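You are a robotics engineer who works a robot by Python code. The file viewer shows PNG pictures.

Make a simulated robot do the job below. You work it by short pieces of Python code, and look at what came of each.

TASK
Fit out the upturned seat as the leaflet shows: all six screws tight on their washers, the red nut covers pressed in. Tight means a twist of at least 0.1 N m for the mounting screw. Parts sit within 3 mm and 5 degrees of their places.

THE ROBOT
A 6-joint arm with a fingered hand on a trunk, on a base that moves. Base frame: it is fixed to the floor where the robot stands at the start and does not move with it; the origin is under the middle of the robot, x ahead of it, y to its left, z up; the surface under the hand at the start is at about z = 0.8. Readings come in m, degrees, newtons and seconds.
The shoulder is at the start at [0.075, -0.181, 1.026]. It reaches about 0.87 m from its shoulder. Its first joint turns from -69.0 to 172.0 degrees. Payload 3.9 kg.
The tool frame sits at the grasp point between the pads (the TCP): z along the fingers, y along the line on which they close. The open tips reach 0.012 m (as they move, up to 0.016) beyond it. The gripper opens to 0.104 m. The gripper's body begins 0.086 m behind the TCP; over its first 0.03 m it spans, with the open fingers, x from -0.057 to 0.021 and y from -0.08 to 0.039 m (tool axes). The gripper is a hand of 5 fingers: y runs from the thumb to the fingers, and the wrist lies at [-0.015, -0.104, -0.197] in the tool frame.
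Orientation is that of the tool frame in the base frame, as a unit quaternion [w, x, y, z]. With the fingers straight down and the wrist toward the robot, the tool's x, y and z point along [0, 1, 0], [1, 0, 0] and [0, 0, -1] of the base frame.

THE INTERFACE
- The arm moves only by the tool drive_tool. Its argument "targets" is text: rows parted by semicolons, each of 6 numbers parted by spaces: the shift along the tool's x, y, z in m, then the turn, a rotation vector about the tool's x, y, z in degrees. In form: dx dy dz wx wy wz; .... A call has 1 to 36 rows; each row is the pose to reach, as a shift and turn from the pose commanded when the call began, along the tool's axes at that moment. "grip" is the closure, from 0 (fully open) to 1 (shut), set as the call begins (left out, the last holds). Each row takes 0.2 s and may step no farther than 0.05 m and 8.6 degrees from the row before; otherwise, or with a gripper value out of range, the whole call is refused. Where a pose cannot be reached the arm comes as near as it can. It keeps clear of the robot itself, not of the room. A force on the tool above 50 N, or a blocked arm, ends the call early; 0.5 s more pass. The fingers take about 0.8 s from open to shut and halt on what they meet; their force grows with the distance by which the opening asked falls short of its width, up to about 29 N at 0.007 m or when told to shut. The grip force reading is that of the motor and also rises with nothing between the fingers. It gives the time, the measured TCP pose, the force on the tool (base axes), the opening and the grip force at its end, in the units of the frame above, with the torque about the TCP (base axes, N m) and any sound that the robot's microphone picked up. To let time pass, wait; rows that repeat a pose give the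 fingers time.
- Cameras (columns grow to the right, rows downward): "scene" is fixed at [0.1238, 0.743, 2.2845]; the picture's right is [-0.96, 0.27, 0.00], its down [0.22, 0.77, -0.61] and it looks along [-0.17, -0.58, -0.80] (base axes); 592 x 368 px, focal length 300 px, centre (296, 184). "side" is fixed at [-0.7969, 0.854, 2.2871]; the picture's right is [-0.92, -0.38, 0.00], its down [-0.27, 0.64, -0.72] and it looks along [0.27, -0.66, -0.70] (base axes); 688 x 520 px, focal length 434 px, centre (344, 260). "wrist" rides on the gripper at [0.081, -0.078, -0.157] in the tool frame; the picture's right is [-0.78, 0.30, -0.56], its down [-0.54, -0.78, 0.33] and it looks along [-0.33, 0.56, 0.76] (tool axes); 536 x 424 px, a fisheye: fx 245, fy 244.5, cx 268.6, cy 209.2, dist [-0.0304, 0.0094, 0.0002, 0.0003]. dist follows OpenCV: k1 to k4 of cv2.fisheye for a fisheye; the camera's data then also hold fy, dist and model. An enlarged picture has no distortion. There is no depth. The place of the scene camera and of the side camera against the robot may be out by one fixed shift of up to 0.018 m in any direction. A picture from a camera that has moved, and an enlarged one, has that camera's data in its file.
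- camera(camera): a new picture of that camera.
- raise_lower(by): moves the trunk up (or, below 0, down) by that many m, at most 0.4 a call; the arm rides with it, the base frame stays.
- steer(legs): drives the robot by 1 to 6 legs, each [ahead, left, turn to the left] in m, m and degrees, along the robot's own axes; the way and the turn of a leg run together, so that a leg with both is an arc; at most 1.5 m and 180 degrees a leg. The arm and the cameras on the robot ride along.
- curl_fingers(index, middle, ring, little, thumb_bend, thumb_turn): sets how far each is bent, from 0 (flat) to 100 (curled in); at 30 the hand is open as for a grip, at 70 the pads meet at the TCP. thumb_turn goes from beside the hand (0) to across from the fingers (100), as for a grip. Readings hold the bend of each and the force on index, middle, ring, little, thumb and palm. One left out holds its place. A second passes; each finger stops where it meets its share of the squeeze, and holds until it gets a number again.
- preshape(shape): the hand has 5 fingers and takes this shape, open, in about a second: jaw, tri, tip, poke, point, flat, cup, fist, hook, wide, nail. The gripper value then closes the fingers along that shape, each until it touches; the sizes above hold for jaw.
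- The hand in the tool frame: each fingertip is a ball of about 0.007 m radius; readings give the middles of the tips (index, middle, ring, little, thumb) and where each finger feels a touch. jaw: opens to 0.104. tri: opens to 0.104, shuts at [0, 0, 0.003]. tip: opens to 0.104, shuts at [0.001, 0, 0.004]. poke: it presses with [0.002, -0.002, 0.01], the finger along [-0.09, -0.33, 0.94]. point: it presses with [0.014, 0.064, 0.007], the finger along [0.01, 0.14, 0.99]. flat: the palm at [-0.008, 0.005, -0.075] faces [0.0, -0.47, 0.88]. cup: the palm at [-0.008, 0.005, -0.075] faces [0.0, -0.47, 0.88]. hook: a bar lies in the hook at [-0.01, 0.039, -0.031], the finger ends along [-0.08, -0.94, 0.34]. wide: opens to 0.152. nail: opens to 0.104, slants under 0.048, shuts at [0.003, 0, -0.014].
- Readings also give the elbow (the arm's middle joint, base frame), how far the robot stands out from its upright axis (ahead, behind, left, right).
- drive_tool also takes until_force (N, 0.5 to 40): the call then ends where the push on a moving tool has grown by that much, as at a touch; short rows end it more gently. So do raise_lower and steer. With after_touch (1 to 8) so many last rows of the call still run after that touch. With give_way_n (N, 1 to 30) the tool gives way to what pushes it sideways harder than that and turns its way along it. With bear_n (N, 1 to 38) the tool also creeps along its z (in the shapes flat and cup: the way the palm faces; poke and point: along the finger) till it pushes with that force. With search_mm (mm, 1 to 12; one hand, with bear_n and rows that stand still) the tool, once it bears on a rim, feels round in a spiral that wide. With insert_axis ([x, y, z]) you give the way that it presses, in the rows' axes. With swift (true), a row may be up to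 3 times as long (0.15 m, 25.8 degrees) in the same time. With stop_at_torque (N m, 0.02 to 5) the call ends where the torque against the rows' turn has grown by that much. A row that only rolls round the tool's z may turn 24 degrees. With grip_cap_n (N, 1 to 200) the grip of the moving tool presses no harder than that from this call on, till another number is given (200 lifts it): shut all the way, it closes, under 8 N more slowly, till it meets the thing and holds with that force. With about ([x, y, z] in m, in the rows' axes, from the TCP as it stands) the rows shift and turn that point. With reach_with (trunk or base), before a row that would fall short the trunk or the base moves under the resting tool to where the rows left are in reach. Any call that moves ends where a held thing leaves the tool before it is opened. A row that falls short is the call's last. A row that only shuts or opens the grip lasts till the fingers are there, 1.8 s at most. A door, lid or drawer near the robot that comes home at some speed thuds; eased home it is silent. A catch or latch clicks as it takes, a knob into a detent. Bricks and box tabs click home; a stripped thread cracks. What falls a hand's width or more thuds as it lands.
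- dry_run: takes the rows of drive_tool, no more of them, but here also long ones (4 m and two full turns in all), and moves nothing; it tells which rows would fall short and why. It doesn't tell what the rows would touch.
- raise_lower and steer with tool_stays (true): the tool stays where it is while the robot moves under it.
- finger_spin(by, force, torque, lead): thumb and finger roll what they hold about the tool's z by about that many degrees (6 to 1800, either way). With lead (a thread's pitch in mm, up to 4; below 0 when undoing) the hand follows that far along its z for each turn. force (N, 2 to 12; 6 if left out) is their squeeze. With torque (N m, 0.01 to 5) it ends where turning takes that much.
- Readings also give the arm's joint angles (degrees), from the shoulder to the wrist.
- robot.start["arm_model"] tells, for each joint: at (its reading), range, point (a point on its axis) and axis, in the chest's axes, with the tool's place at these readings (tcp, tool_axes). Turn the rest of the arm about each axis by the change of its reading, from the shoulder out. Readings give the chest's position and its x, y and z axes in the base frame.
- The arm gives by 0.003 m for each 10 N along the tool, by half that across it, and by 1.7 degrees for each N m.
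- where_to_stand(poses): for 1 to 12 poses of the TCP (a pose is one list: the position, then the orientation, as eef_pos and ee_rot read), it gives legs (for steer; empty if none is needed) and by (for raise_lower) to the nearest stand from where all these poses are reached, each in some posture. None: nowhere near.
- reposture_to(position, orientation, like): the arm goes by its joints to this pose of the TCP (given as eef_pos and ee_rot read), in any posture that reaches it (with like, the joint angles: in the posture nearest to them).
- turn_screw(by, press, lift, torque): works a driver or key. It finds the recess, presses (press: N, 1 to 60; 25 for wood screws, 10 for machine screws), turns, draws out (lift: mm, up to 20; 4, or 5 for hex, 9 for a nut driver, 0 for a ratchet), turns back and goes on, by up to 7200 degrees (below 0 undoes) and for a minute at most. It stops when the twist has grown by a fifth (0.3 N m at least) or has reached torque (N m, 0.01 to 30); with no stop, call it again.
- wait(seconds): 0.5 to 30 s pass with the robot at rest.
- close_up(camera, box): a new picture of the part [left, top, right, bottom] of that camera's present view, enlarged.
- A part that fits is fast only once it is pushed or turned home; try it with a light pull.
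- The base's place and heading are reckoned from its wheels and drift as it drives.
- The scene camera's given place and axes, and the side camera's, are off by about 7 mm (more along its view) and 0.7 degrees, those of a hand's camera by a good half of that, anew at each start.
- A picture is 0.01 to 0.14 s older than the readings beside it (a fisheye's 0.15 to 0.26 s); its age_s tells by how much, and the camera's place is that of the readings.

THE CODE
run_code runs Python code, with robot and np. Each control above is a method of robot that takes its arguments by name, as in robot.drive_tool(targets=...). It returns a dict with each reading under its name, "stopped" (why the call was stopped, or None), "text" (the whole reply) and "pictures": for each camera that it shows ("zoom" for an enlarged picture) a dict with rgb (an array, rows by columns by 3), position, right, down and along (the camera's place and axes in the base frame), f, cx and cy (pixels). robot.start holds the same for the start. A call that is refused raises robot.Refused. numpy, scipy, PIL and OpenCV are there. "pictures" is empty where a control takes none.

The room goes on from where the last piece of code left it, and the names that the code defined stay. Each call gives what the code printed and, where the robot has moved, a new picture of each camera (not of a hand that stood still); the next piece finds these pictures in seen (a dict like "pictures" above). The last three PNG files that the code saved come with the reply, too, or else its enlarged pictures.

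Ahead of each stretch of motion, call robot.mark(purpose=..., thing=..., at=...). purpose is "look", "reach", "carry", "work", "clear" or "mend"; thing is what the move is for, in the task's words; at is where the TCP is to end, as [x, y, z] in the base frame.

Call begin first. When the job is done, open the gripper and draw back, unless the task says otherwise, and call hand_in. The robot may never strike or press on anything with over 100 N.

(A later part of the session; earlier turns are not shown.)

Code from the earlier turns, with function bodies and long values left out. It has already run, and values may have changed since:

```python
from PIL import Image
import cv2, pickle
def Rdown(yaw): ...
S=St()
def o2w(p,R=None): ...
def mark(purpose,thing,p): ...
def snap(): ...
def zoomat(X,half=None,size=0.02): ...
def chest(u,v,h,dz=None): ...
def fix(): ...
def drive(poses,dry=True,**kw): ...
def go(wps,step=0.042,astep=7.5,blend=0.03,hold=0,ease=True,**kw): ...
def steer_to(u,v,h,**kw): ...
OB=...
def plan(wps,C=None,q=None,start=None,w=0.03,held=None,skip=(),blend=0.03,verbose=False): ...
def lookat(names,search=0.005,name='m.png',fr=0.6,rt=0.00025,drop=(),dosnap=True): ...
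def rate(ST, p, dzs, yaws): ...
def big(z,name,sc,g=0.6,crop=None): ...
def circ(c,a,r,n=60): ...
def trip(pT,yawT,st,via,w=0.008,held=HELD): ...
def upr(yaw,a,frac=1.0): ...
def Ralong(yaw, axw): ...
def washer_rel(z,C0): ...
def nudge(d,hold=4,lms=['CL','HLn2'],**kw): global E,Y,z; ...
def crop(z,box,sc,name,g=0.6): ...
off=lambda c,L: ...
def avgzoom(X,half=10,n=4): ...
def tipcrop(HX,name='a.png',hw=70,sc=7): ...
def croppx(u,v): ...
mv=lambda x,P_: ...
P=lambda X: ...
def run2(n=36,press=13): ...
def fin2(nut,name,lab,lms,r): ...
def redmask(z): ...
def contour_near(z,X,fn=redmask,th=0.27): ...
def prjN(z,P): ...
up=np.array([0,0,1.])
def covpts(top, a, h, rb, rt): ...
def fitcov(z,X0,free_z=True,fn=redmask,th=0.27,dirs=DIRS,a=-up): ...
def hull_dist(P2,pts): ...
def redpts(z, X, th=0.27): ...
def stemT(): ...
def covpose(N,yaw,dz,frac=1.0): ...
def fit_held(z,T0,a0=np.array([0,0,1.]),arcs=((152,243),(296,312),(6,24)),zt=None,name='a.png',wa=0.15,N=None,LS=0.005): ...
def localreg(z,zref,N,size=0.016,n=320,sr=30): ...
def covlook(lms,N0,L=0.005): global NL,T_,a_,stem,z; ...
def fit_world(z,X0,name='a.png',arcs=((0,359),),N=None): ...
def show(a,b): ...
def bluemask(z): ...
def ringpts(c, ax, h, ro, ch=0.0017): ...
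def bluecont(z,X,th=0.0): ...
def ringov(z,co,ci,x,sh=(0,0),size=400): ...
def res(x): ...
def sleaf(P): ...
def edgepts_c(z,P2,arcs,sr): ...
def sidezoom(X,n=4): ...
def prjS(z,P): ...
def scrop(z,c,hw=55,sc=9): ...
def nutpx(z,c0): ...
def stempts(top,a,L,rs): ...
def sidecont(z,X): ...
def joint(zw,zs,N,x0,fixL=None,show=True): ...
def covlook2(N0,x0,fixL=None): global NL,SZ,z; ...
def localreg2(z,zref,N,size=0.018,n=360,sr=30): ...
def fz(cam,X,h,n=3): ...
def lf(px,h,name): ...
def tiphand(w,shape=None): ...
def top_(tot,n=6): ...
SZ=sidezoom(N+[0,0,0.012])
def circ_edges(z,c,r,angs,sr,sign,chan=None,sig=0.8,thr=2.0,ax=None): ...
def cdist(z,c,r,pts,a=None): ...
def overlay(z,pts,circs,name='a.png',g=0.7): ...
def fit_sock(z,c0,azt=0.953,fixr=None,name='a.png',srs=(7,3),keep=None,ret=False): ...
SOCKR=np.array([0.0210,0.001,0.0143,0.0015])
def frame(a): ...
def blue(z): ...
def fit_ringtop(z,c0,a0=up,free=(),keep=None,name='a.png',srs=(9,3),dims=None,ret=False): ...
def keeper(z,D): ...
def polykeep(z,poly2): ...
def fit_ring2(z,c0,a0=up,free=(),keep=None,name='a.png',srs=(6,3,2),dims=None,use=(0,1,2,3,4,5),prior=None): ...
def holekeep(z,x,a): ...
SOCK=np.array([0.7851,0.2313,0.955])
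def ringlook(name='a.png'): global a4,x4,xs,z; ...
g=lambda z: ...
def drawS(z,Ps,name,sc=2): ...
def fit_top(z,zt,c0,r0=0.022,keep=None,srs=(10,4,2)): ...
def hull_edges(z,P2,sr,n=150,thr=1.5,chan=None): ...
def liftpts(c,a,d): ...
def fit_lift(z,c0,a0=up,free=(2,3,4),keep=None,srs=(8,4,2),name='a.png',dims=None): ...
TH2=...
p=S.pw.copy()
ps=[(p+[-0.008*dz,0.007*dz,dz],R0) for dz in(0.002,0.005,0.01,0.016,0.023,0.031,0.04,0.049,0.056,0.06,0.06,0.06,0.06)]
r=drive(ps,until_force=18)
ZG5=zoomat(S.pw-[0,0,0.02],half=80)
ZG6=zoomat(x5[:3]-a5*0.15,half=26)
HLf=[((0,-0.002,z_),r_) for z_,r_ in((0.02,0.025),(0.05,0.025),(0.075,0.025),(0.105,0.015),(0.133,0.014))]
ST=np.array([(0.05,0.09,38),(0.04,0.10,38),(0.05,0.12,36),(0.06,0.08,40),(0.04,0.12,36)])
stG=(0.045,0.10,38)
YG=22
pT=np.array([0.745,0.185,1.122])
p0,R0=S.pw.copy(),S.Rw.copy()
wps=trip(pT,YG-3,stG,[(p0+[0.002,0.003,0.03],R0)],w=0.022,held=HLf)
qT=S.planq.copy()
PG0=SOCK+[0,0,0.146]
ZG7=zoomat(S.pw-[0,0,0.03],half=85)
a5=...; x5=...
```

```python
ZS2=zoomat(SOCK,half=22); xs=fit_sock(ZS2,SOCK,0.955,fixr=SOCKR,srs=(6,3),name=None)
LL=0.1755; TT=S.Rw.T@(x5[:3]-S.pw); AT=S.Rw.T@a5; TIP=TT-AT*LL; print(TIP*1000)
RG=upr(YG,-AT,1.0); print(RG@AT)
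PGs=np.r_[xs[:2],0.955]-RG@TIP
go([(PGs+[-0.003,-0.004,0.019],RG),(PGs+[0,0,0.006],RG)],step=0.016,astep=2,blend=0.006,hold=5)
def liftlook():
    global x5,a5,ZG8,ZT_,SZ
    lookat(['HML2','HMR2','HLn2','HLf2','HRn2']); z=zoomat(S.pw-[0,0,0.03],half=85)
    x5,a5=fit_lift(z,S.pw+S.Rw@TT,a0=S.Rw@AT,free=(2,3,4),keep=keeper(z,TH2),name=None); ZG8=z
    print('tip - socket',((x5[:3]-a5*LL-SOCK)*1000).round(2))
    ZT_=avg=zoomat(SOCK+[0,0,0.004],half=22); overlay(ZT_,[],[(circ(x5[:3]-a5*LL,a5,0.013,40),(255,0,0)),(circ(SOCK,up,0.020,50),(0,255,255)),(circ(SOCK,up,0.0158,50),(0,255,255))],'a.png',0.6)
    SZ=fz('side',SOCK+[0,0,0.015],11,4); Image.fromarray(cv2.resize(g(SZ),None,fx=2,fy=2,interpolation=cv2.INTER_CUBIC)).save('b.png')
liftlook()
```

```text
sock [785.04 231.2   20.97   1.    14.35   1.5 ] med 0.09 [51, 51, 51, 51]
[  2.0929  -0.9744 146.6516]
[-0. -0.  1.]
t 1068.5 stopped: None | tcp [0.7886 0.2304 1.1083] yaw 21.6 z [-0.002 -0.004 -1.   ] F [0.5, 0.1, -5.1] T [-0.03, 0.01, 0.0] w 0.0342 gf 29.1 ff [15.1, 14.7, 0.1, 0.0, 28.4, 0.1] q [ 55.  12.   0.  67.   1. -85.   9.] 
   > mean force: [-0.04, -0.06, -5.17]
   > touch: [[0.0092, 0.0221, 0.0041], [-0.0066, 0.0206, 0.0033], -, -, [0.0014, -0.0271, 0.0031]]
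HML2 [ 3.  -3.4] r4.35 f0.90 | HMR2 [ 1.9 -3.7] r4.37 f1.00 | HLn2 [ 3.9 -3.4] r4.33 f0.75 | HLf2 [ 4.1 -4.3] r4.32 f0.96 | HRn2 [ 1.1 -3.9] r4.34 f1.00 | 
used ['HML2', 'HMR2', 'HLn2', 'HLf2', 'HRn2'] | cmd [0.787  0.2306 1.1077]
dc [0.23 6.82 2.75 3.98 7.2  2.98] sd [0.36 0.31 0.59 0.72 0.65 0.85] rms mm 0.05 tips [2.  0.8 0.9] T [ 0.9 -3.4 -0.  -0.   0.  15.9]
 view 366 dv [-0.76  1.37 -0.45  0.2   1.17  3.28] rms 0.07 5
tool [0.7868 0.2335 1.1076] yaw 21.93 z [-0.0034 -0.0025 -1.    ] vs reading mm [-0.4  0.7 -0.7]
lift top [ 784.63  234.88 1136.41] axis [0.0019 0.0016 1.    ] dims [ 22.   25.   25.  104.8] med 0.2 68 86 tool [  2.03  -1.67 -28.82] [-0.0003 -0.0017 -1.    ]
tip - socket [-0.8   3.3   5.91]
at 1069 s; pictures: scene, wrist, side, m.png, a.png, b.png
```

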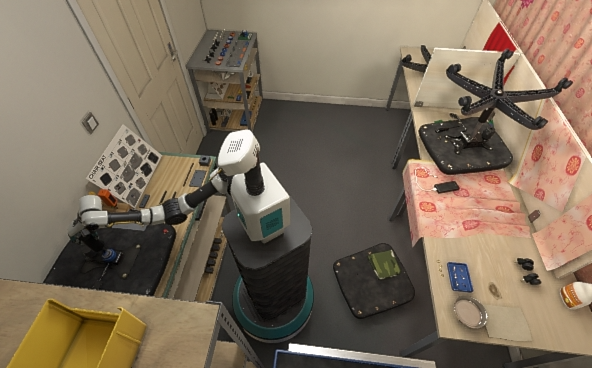

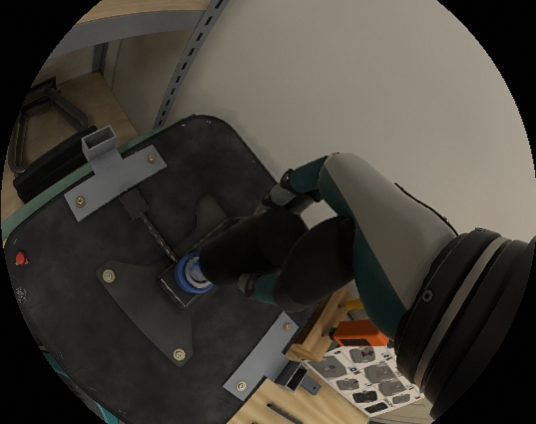

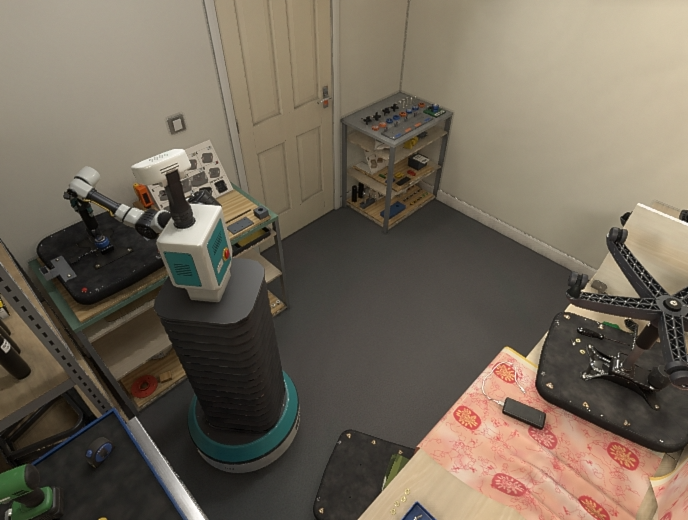

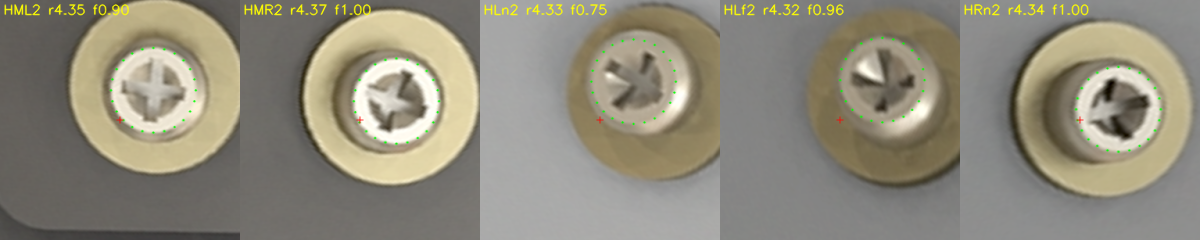

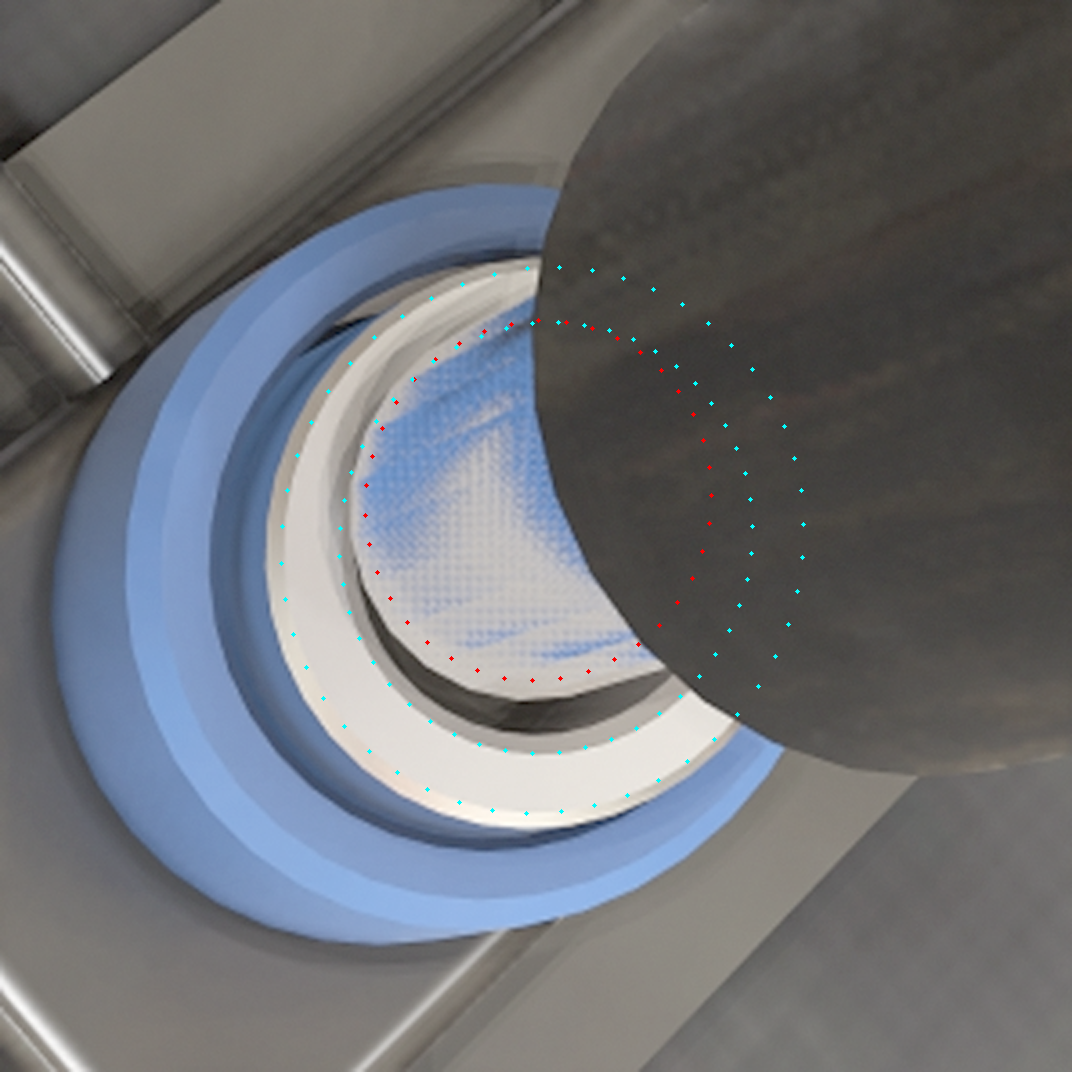

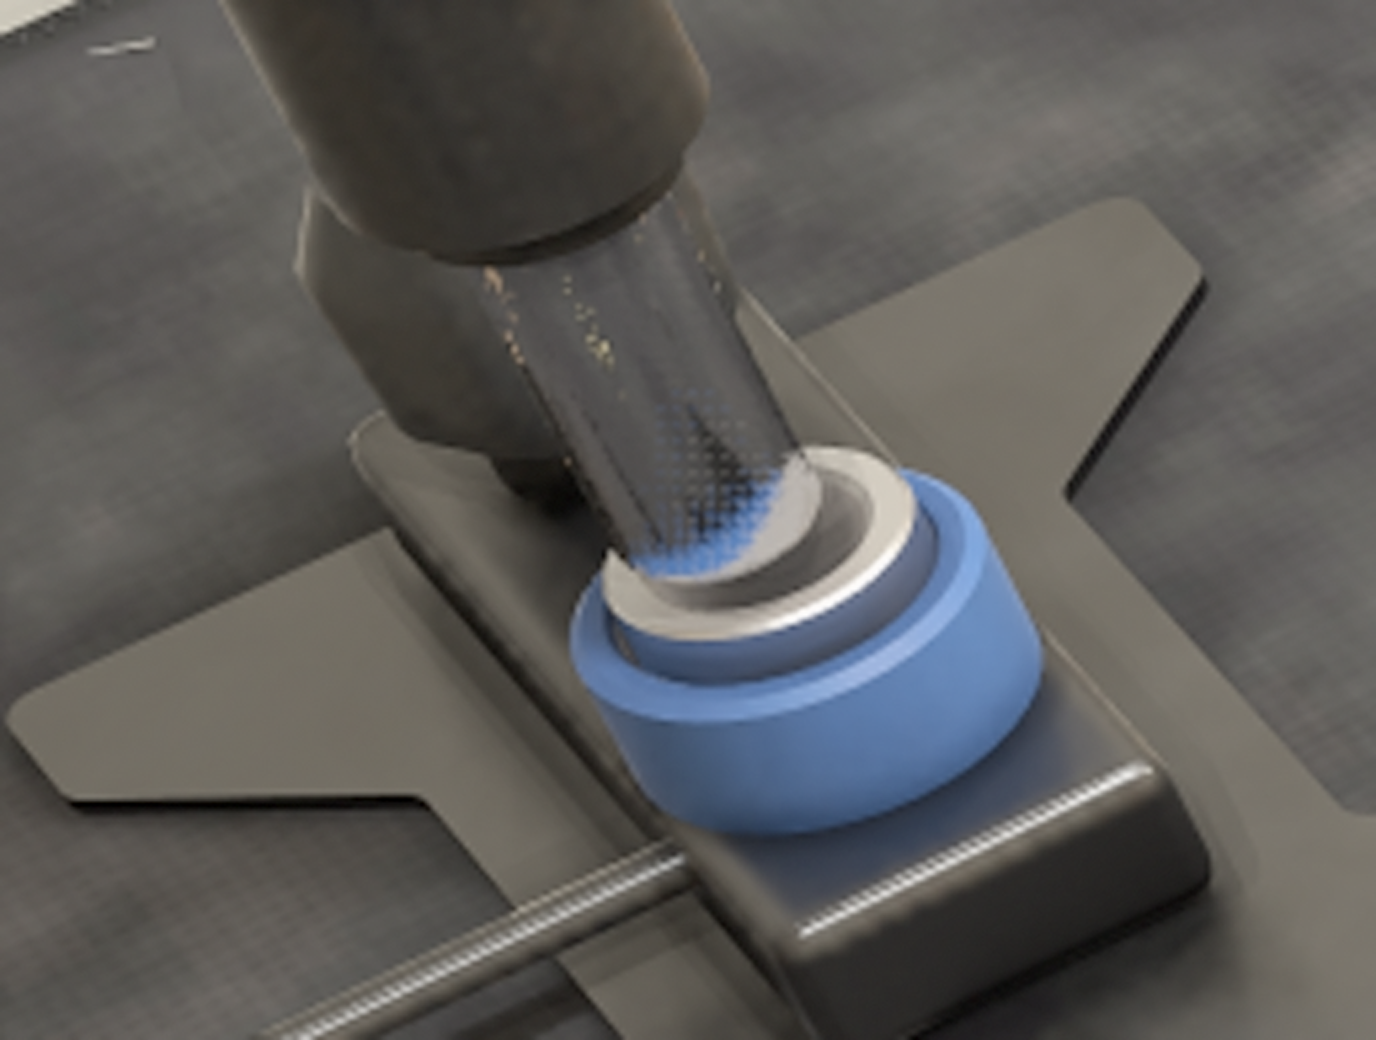

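```python
TT=S.Rw.T@(x5[:3]-S.pw); AT=S.Rw.T@a5
p=S.pw+[0.0008,-0.0033,0]; R0=S.Rw.copy()
r=drive([(p+[-0.0003,0.0012,-0.001],R0),(p-[0,0,0.002],R0),(p-[0,0,0.0035],R0)]+[(p-[0,0,0.0045],R0)]*5,until_force=3)
liftlook()
```

```text
t 1070.3 stopped: None | tcp [0.7845 0.2287 1.1055] yaw 21.8 z [-0.003 -0.003 -1.   ] F [-0.2, 0.7, -5.1] T [-0.04, -0.02, 0.02] w 0.0341 gf 28.8 ff [15.2, 14.8, 0.1, 0.0, 28.3, 0.0] q [ 54.  12.   0.  67.   1. -85.   9.] 
   > mean force: [-0.08, -0.05, -5.31]
   > touch: [[0.0078, 0.0218, 0.0033], [-0.0064, 0.0207, 0.0045], -, -, [0.0019, -0.0264, 0.0024]]
HML2 [ 0.2 -0.2] r4.34 f0.88 | HMR2 [-0.4 -0.4] r4.37 f1.00 | HLn2 [ 0.7 -0.2] r4.33 f0.85 | HLf2 [ 0.8 -0.7] r4.32 f0.94 | HRn2 [-0.9 -0.5] r4.34 f0.96 | 
used ['HML2', 'HMR2', 'HLn2', 'HLf2', 'HRn2'] | cmd [0.7876 0.2302 1.1031]
dc [0.23 6.82 2.76 3.98 7.2  2.99] sd [0.36 0.3  0.59 0.72 0.65 0.85] rms mm 0.05 tips [2.  0.8 0.9] T [ 1.3 -4.2 -0.  -0.   0.  17.4]
 view 367 dv [ 0.06  0.24 -0.32 -0.55  0.15  2.41] rms 0.04 5
tool [0.786  0.2308 1.1033] yaw 21.92 z [-0.0021 -0.0025 -1.    ] vs reading mm [ 1.5  1.7 -2.1]
lift top [ 783.87  232.03 1132.04] axis [0.0014 0.0008 1.    ] dims [ 22.   25.   25.  104.8] med 0.2 68 82 tool [  1.93  -1.6  -28.7 ] [-0.0013 -0.0013 -1.    ]
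tip - socket [-1.47  0.6   1.54]
at 1070 s; pictures: scene, wrist, side, m.png, a.png, b.png
```

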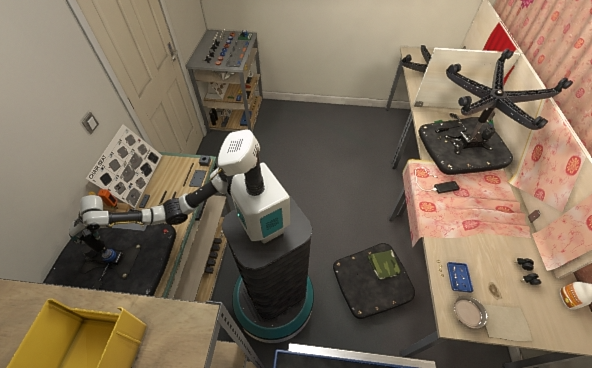

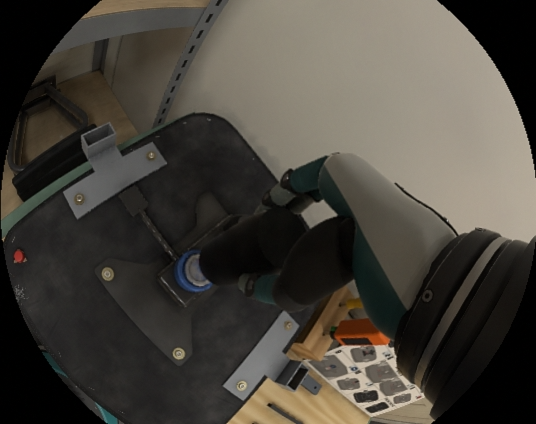

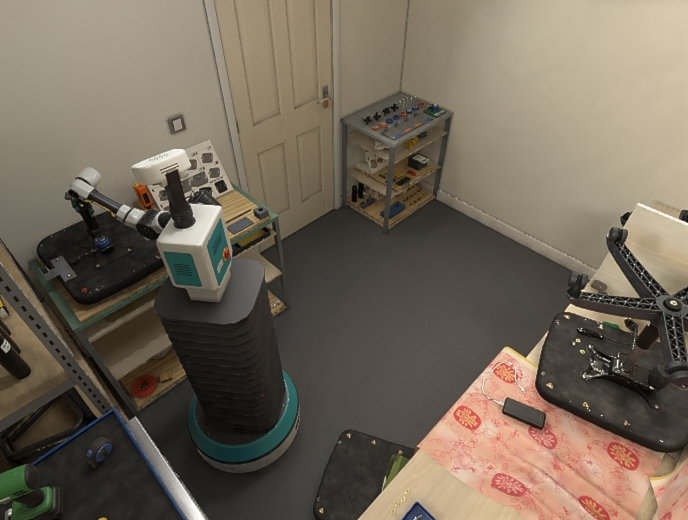

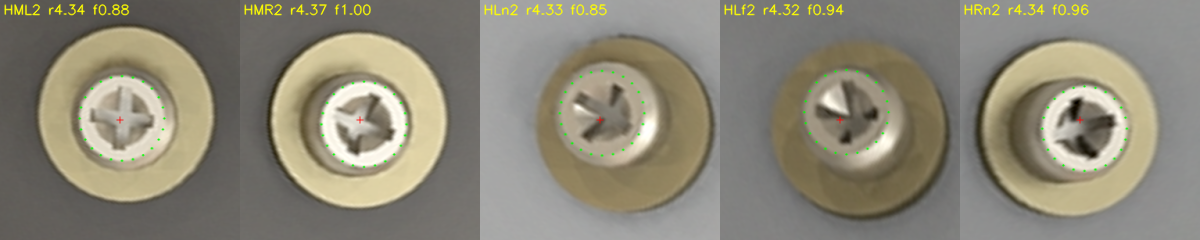

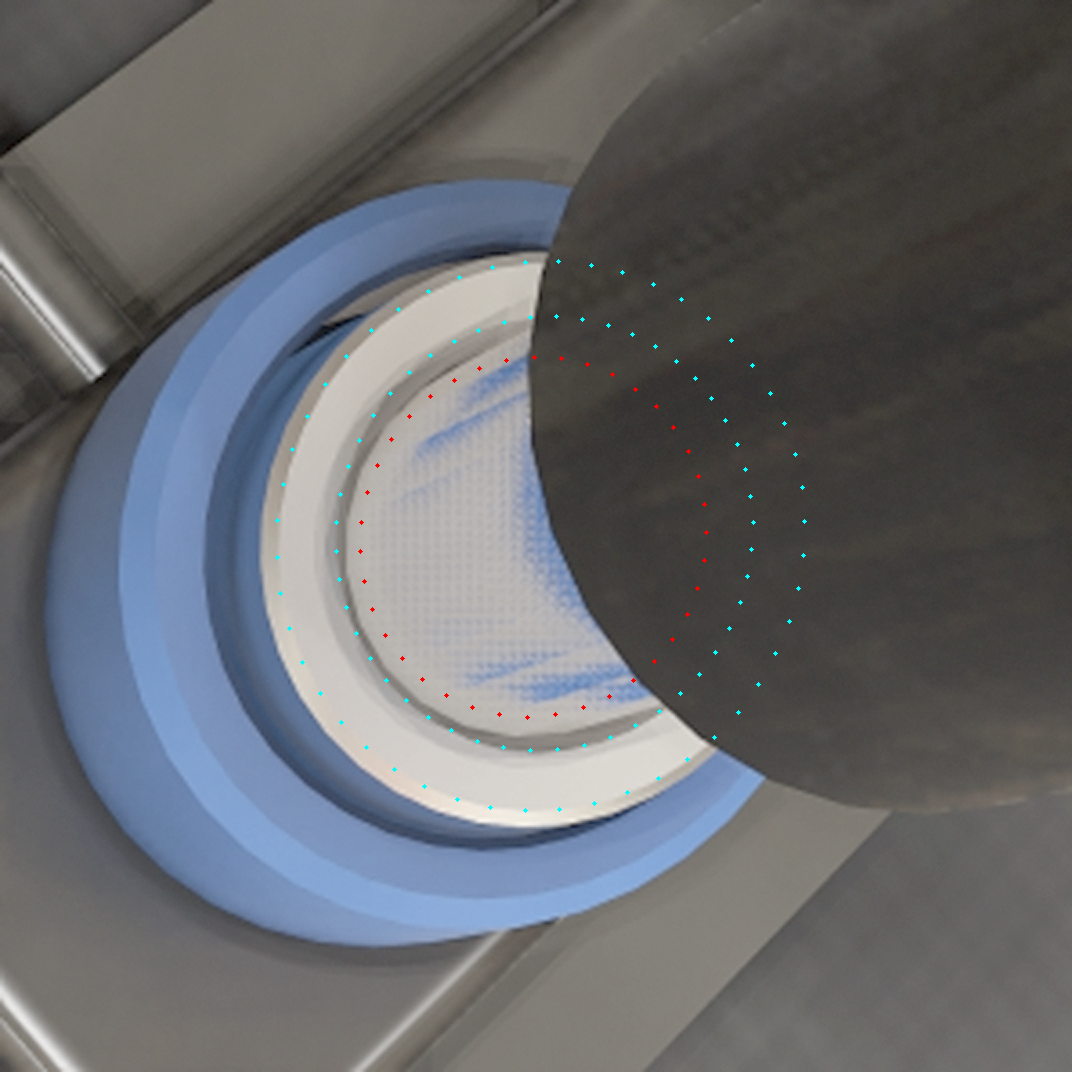

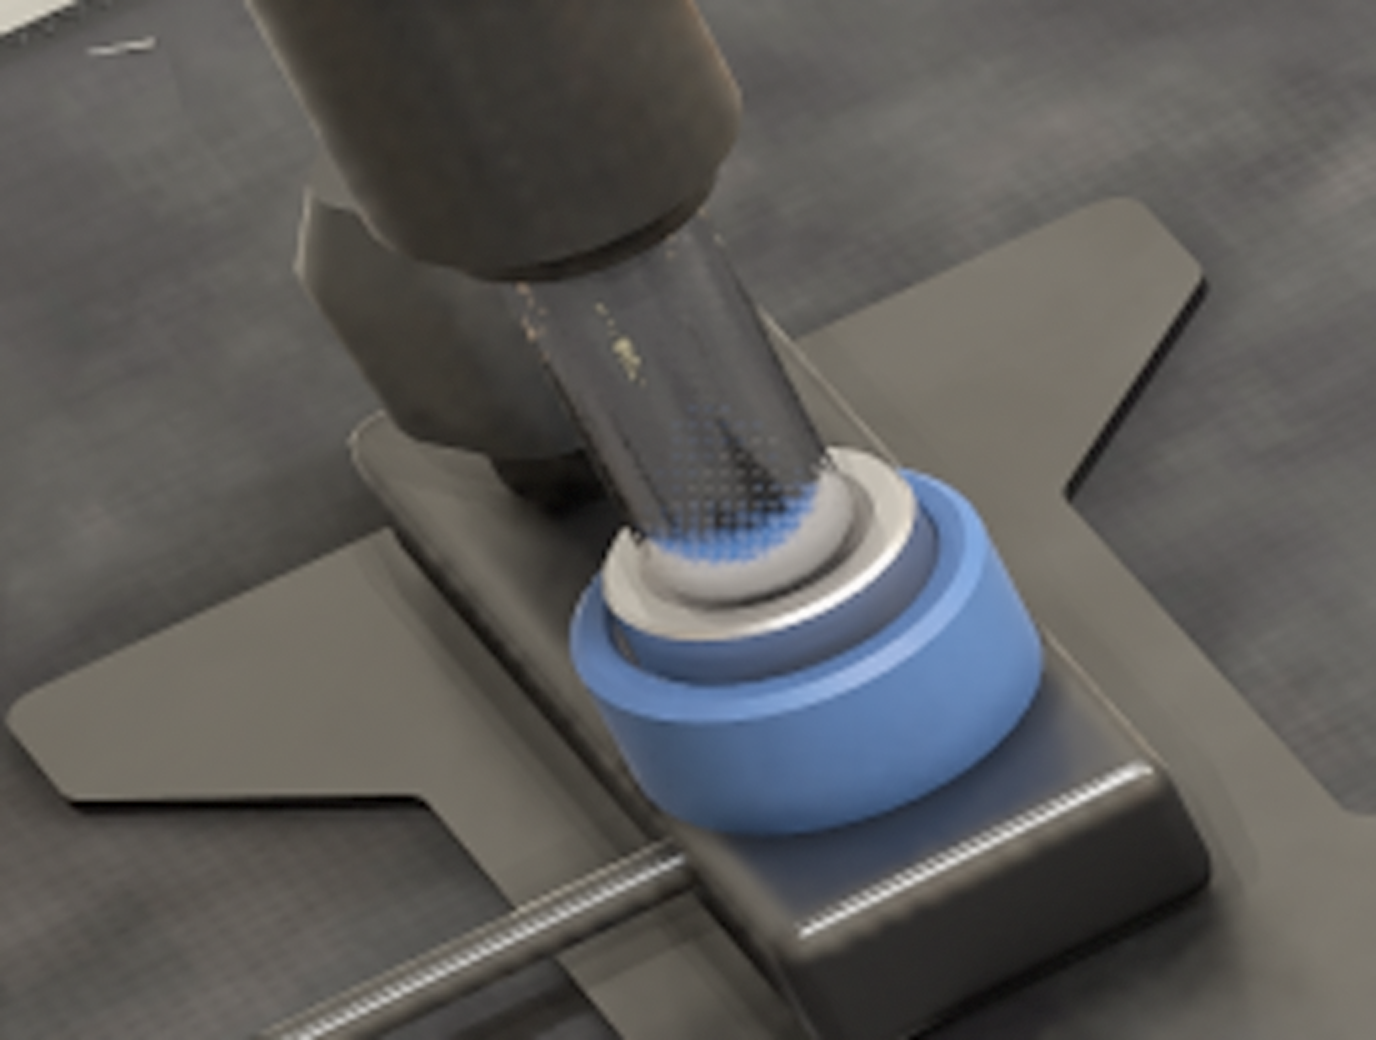

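```python
p=S.pw+[0.0009,-0.0004,0]; R0=S.Rw.copy()
ps=[(p,R0)]+[(p-[0,0,dz],R0) for dz in(0.001,0.002,0.0033,0.0048,0.007,0.010,0.014,0.018,0.022,0.025,0.0275,0.0295,0.031,0.0325,0.034,0.0355,0.037,0.0385,0.04)]
r=drive(ps,until_force=6)
liftlook()
```

```text
t 1074.8 stopped: stopped in row 20: the force on the tool changed by as much as was asked; the commanded pose now lies on the row's line, as far along as the tool got | tcp [0.7873 0.2308 1.0714] yaw 21.9 z [-0.003 -0.003 -1.   ] F [0.2, 0.2, -2.7] T [-0.03, -0.04, -0.01] w 0.0341 gf 29.1 ff [15.3, 14.9, 0.1, 0.0, 28.5, 0.0] q [ 52.  12.   0.  65.   1. -81.  10.] 
   > touch: [[0.0089, 0.0222, 0.0037], [-0.0058, 0.0214, 0.0042], -, -, [0.0013, -0.0266, 0.0033]]
   > stopped in row 20: the force on the tool changed by as much as was asked; the commanded pose now lies on the row's line, as far along as the tool got
HML2 [ 1.4 -1.1] r4.34 f0.89 | HMR2 [ 1.3 -1. ] r4.35 f1.00 | HLn2 [ 1.7 -1. ] r4.48 f0.57 | HLf2 [ 1.5 -1.2] r4.33 f0.92 | HRn2 [ 1.3 -0.9] r4.32 f0.99 | 
used ['HML2', 'HMR2', 'HLf2', 'HRn2'] | cmd [0.7873 0.2308 1.0714]
dc [0.23 6.81 2.76 3.97 7.21 2.99] sd [0.36 0.3  0.59 0.72 0.65 0.85] rms mm 0.05 tips [2.  0.8 0.9] T [ 1.  -4.  -0.  -0.   0.  17.6]
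 view 368 dv [-0.57  0.68  0.29  0.25  1.55  0.46] rms 0.02 4
tool [0.7879 0.2305 1.0703] yaw 21.93 z [-0.0039 -0.0017 -1.    ] vs reading mm [ 0.9 -0.7 -1. ]
lift top [ 785.7   231.8  1099.25] axis [0.0022 0.0027 1.    ] dims [ 22.   25.   25.  104.8] med 0.17 65 85 tool [  2.04  -1.66 -28.9 ] [ 0.0016 -0.0012 -1.    ]
tip - socket [  0.21   0.03 -31.25]
at 1075 s; pictures: scene, wrist, side, m.png, a.png, b.png
```

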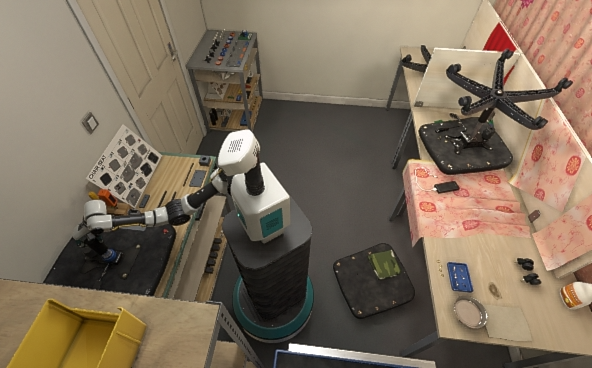

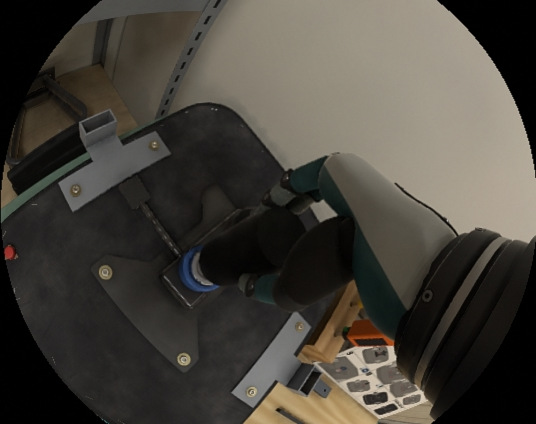

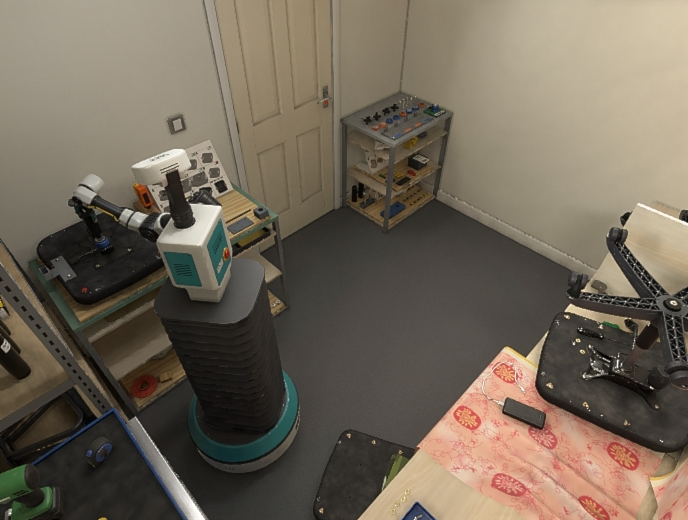

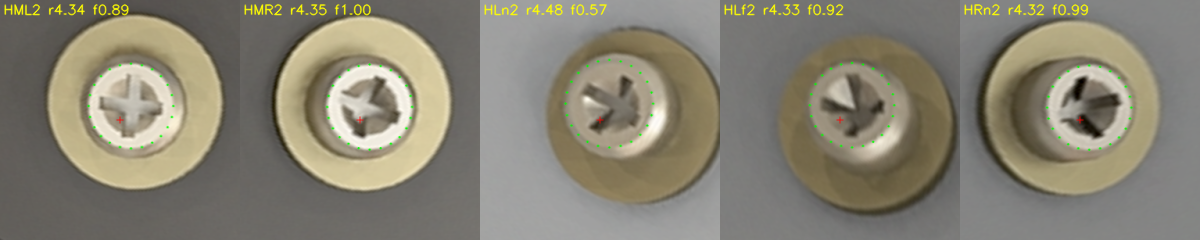

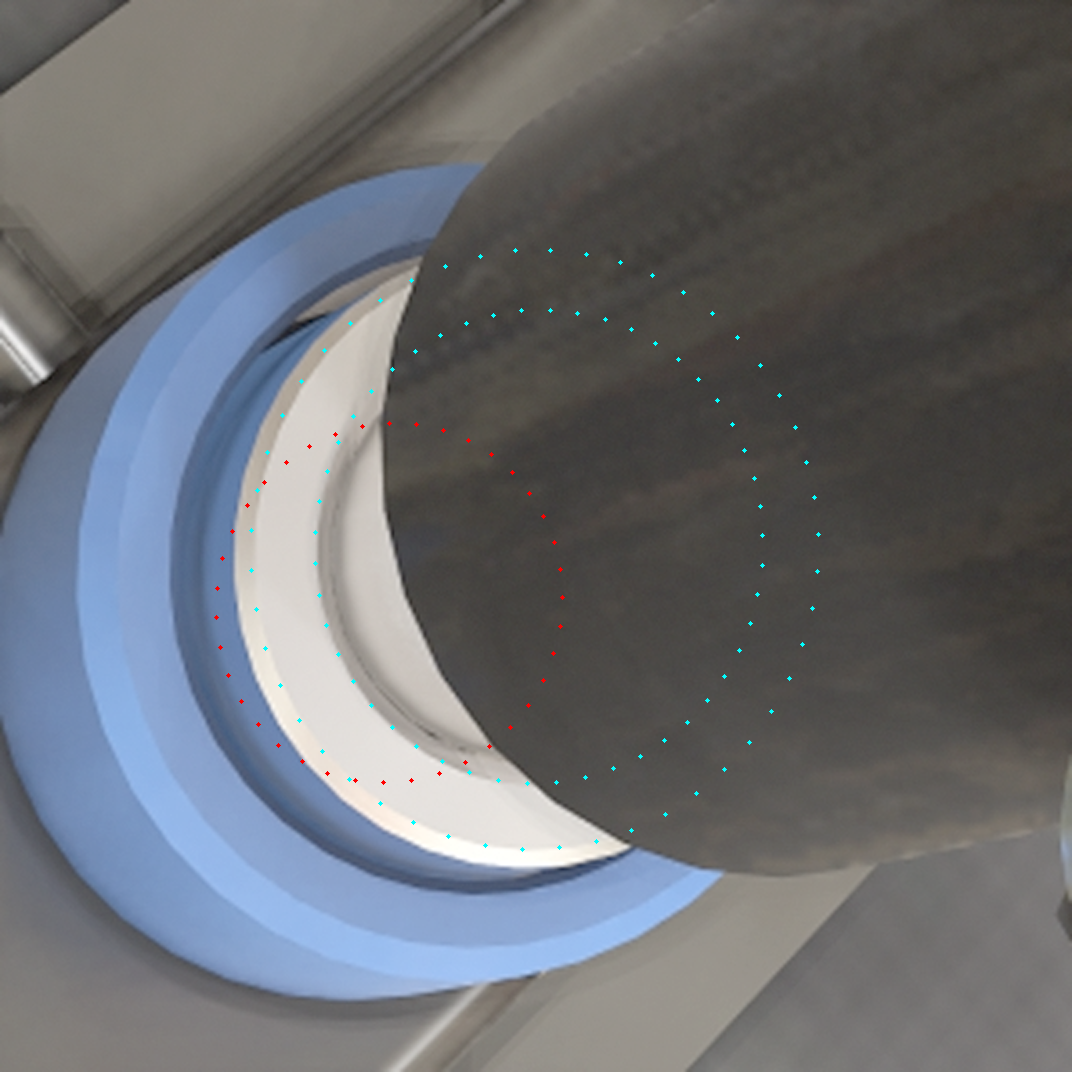

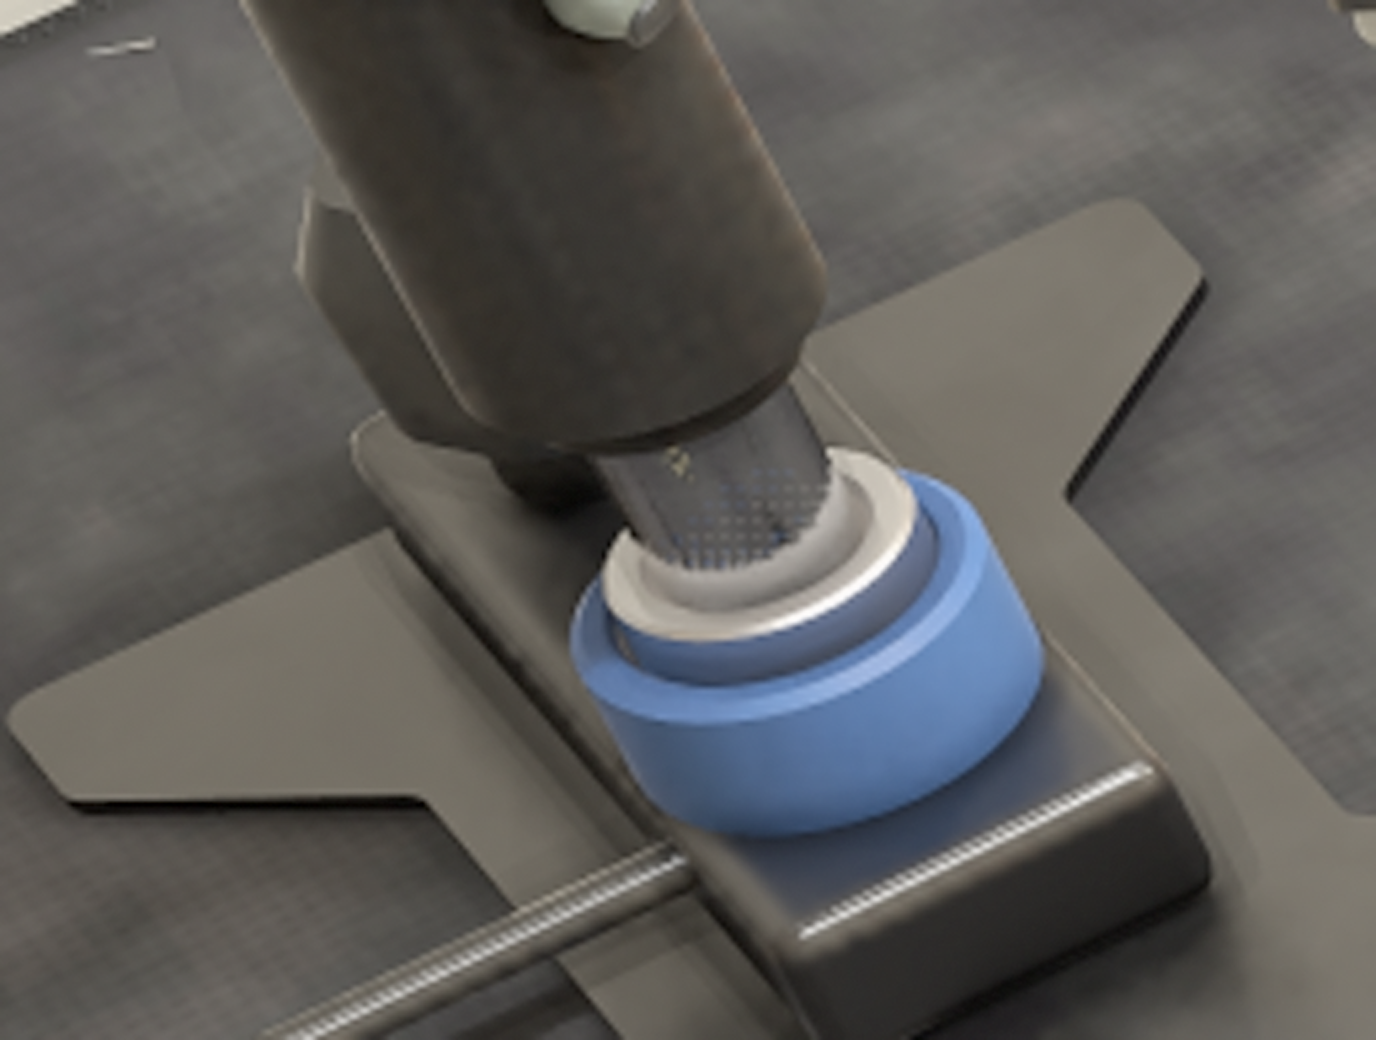

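```python
overlay(ZS2,[],[(circ(np.r_[xs[:2],0.955-d],up,0.0143,50),c) for d,c in((0.028,(0,255,255)),(0.032,(255,0,0)),(0.036,(0,255,0)))],'c.png',0.5)
mark('work','gas lift',S.pw-[0,0,0.001])
p=S.pw.copy(); R0=S.Rw.copy()
r=drive([(p-[0,0,0.001*k],R0) for k in range(1,13)],dry=False,until_force=22)
lookat(['HML2','HMR2','HLn2','HLf2','HRn2']); z=zoomat(S.pw-[0,0,0.03],half=85)
x6,a6=fit_lift(z,S.pw+S.Rw@TT,a0=S.Rw@AT,free=(2,3,4),keep=keeper(z,TH2),name=None); print('tip - socket',((x6[:3]-a6*LL-SOCK)*1000).round(2))
SZ2=fz('side',SOCK+[0,0,0.015],11,4); Image.fromarray(np.hstack([g(SZ),g(SZ2)])).save('b.png')
```

```text
t 1077.4 stopped: None | tcp [0.7882 0.2309 1.0699] yaw 22.2 z [ 0.004  0.    -1.   ] F [-0.5, -0.1, 12.3] T [0.04, 0.08, 0.03] w 0.0352 gf 29.2 ff [14.7, 15.4, 0.0, 0.0, 29.8, 0.0] q [ 52.  12.   0.  64.   2. -80.   9.] 
   > touch: [[0.0092, 0.0221, 0.0046], [-0.0072, 0.0207, 0.0035], -, -, [0.0011, -0.0272, 0.0028]]
HML2 [ 0.8 -0.9] r4.35 f0.88 | HMR2 [ 0.8 -1. ] r4.36 f1.00 | HLn2 [ 0.9 -0.5] r4.45 f0.57 | HLf2 [ 1.3 -0.5] r4.33 f0.92 | HRn2 [ 0.7 -0.8] r4.32 f1.00 | 
used ['HML2', 'HMR2', 'HLf2', 'HRn2'] | cmd [0.7879 0.2305 1.0583]
dc [0.23 6.81 2.77 3.96 7.23 2.99] sd [0.36 0.3  0.59 0.72 0.65 0.85] rms mm 0.05 tips [2.  0.8 1. ] T [ 0.8 -3.7 -0.  -0.   0.  17.7]
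 view 369 dv [-0.2   1.21 -0.31 -1.89  1.35  0.09] rms 0.03 4
tool [0.7877 0.2312 1.0693] yaw 22.38 z [ 0.0044  0.0012 -1.    ] vs reading mm [-0.3 -0.1 -0.5]
lift top [ 785.33  232.15 1099.07] axis [-0.0017  0.0024  1.    ] dims [ 22.   25.   25.  104.8] med 0.16 70 84 tool [  1.77  -1.67 -29.74] [ 0.0023  0.0039 -1.    ]
tip - socket [  0.54   0.43 -31.43]
at 1077 s; pictures: scene, wrist, side, c.png, m.png, b.png
```

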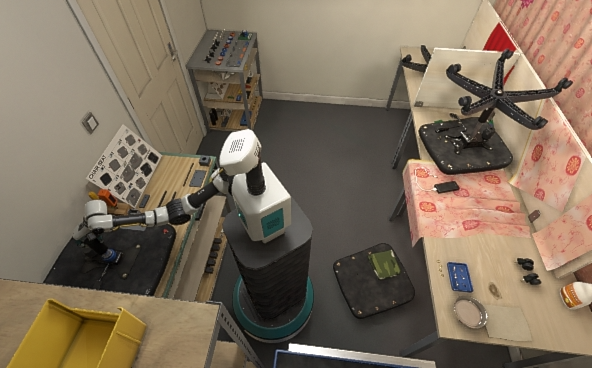

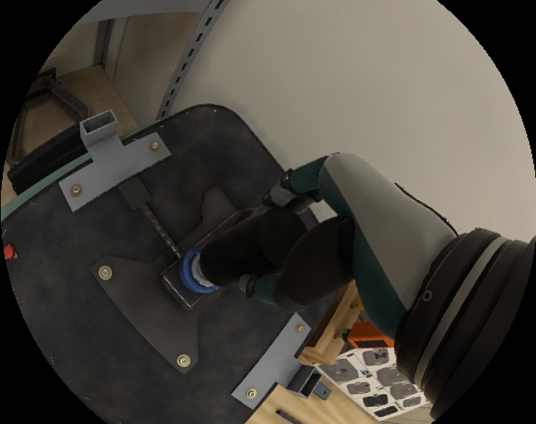

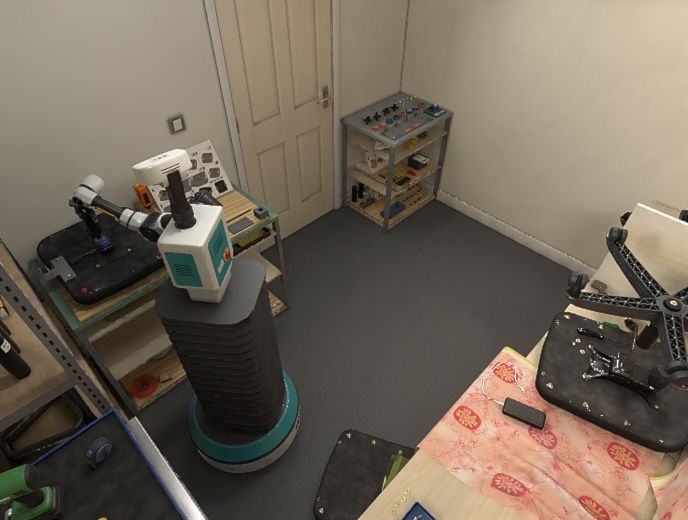

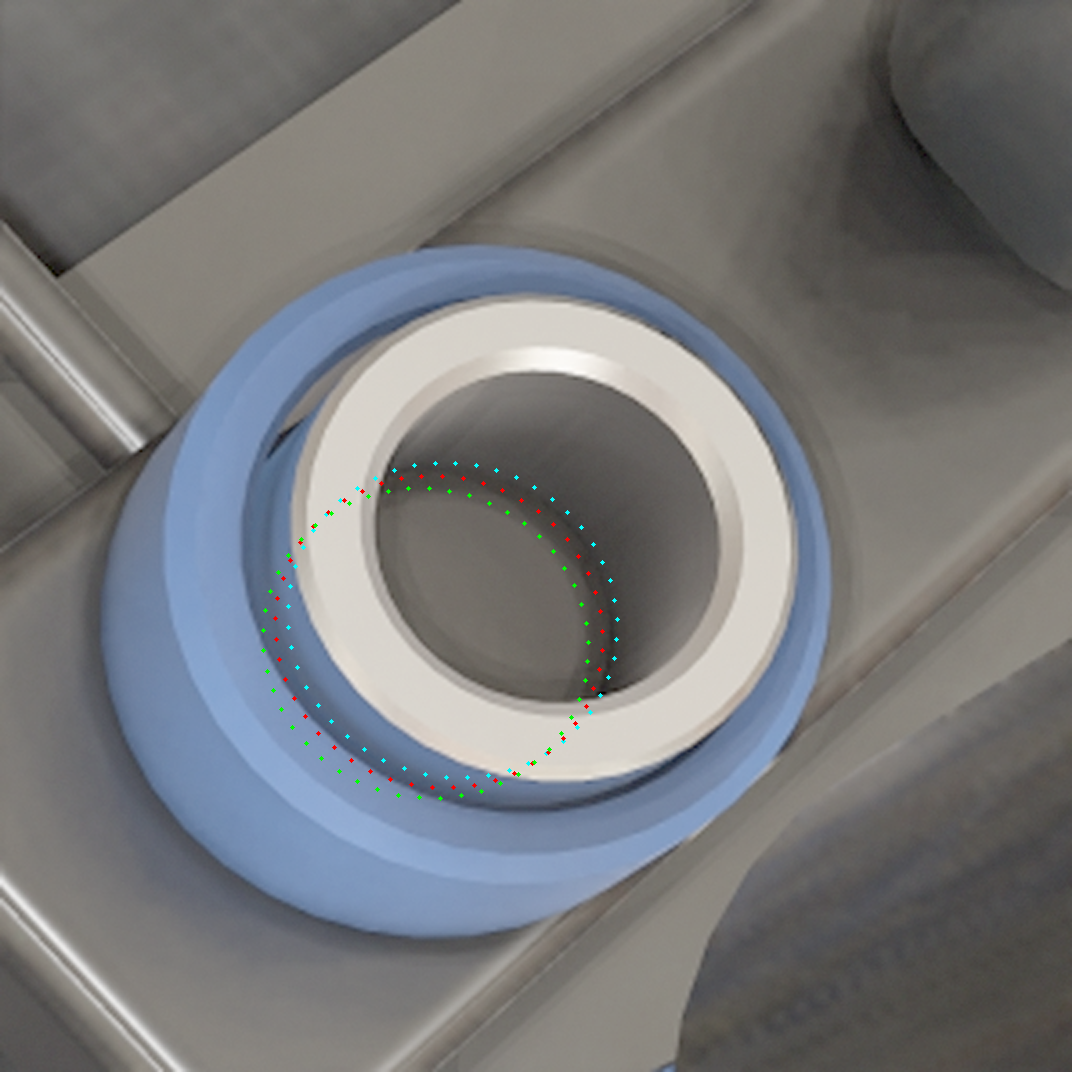

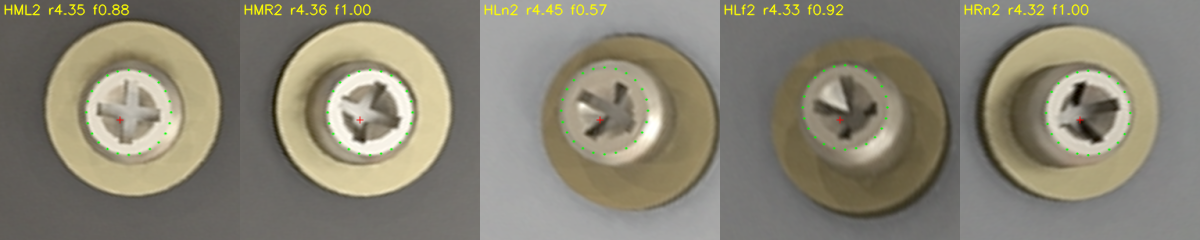

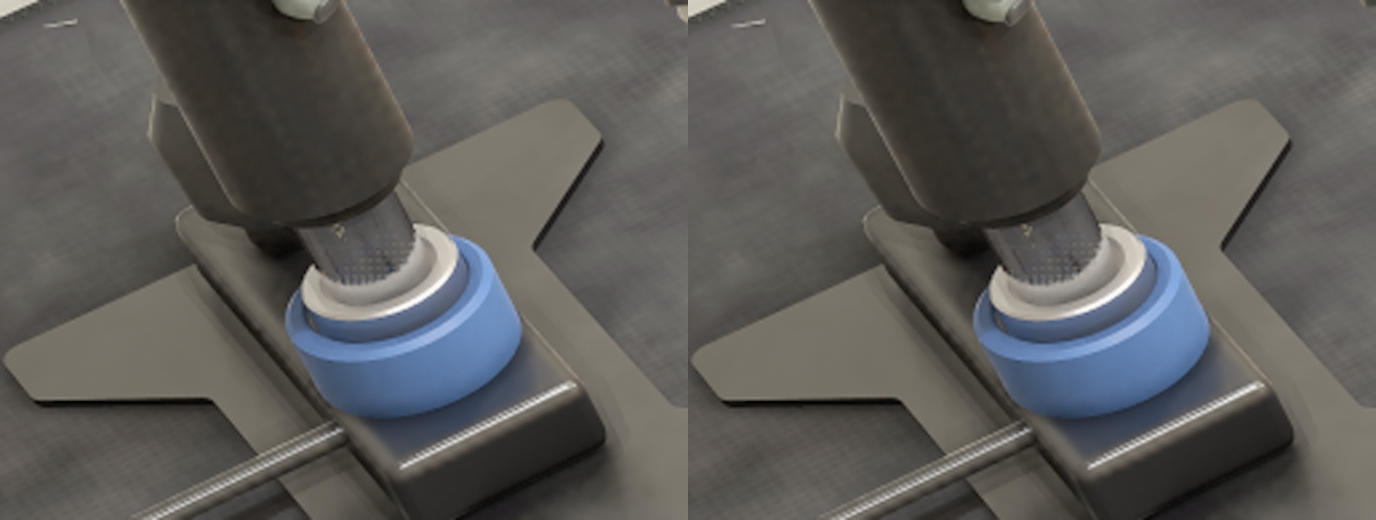

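```python
pm=S.pw.copy(); R0=S.Rw.copy()   # rows count from the commanded pose, which lies about 11 mm deeper
r=drive([(pm-[0,0,0.0015*k],R0) for k in range(1,8)],dry=False,until_force=16); print(r['fingertips'])
z_meas=o2w(S.p,S.R)[0][2]; print(z_meas)
```

```text
t 1079.1 stopped: None | tcp [0.7879 0.2295 1.0675] yaw 22.2 z [ 0.016  0.006 -1.   ] F [-0.5, -0.2, 21.5] T [0.01, 0.02, -0.01] w 0.0355 gf 29.0 ff [14.8, 15.5, 0.1, 0.0, 29.7, 0.0] q [ 51.  12.   0.  64.   2. -78.   9.] 
   > touch: [[0.0088, 0.022, 0.004], [-0.0063, 0.0204, 0.0046], -, -, [0.0013, -0.0266, 0.003]]
[[0.0094, 0.0246, 0.0036], [-0.0088, 0.0235, 0.0033], [-0.0247, -0.0036, -0.066], [-0.037, -0.0047, -0.0699], [0.0008, -0.0324, 0.0026]]
1.067454823231425
at 1079 s; pictures: scene, wrist, side
```

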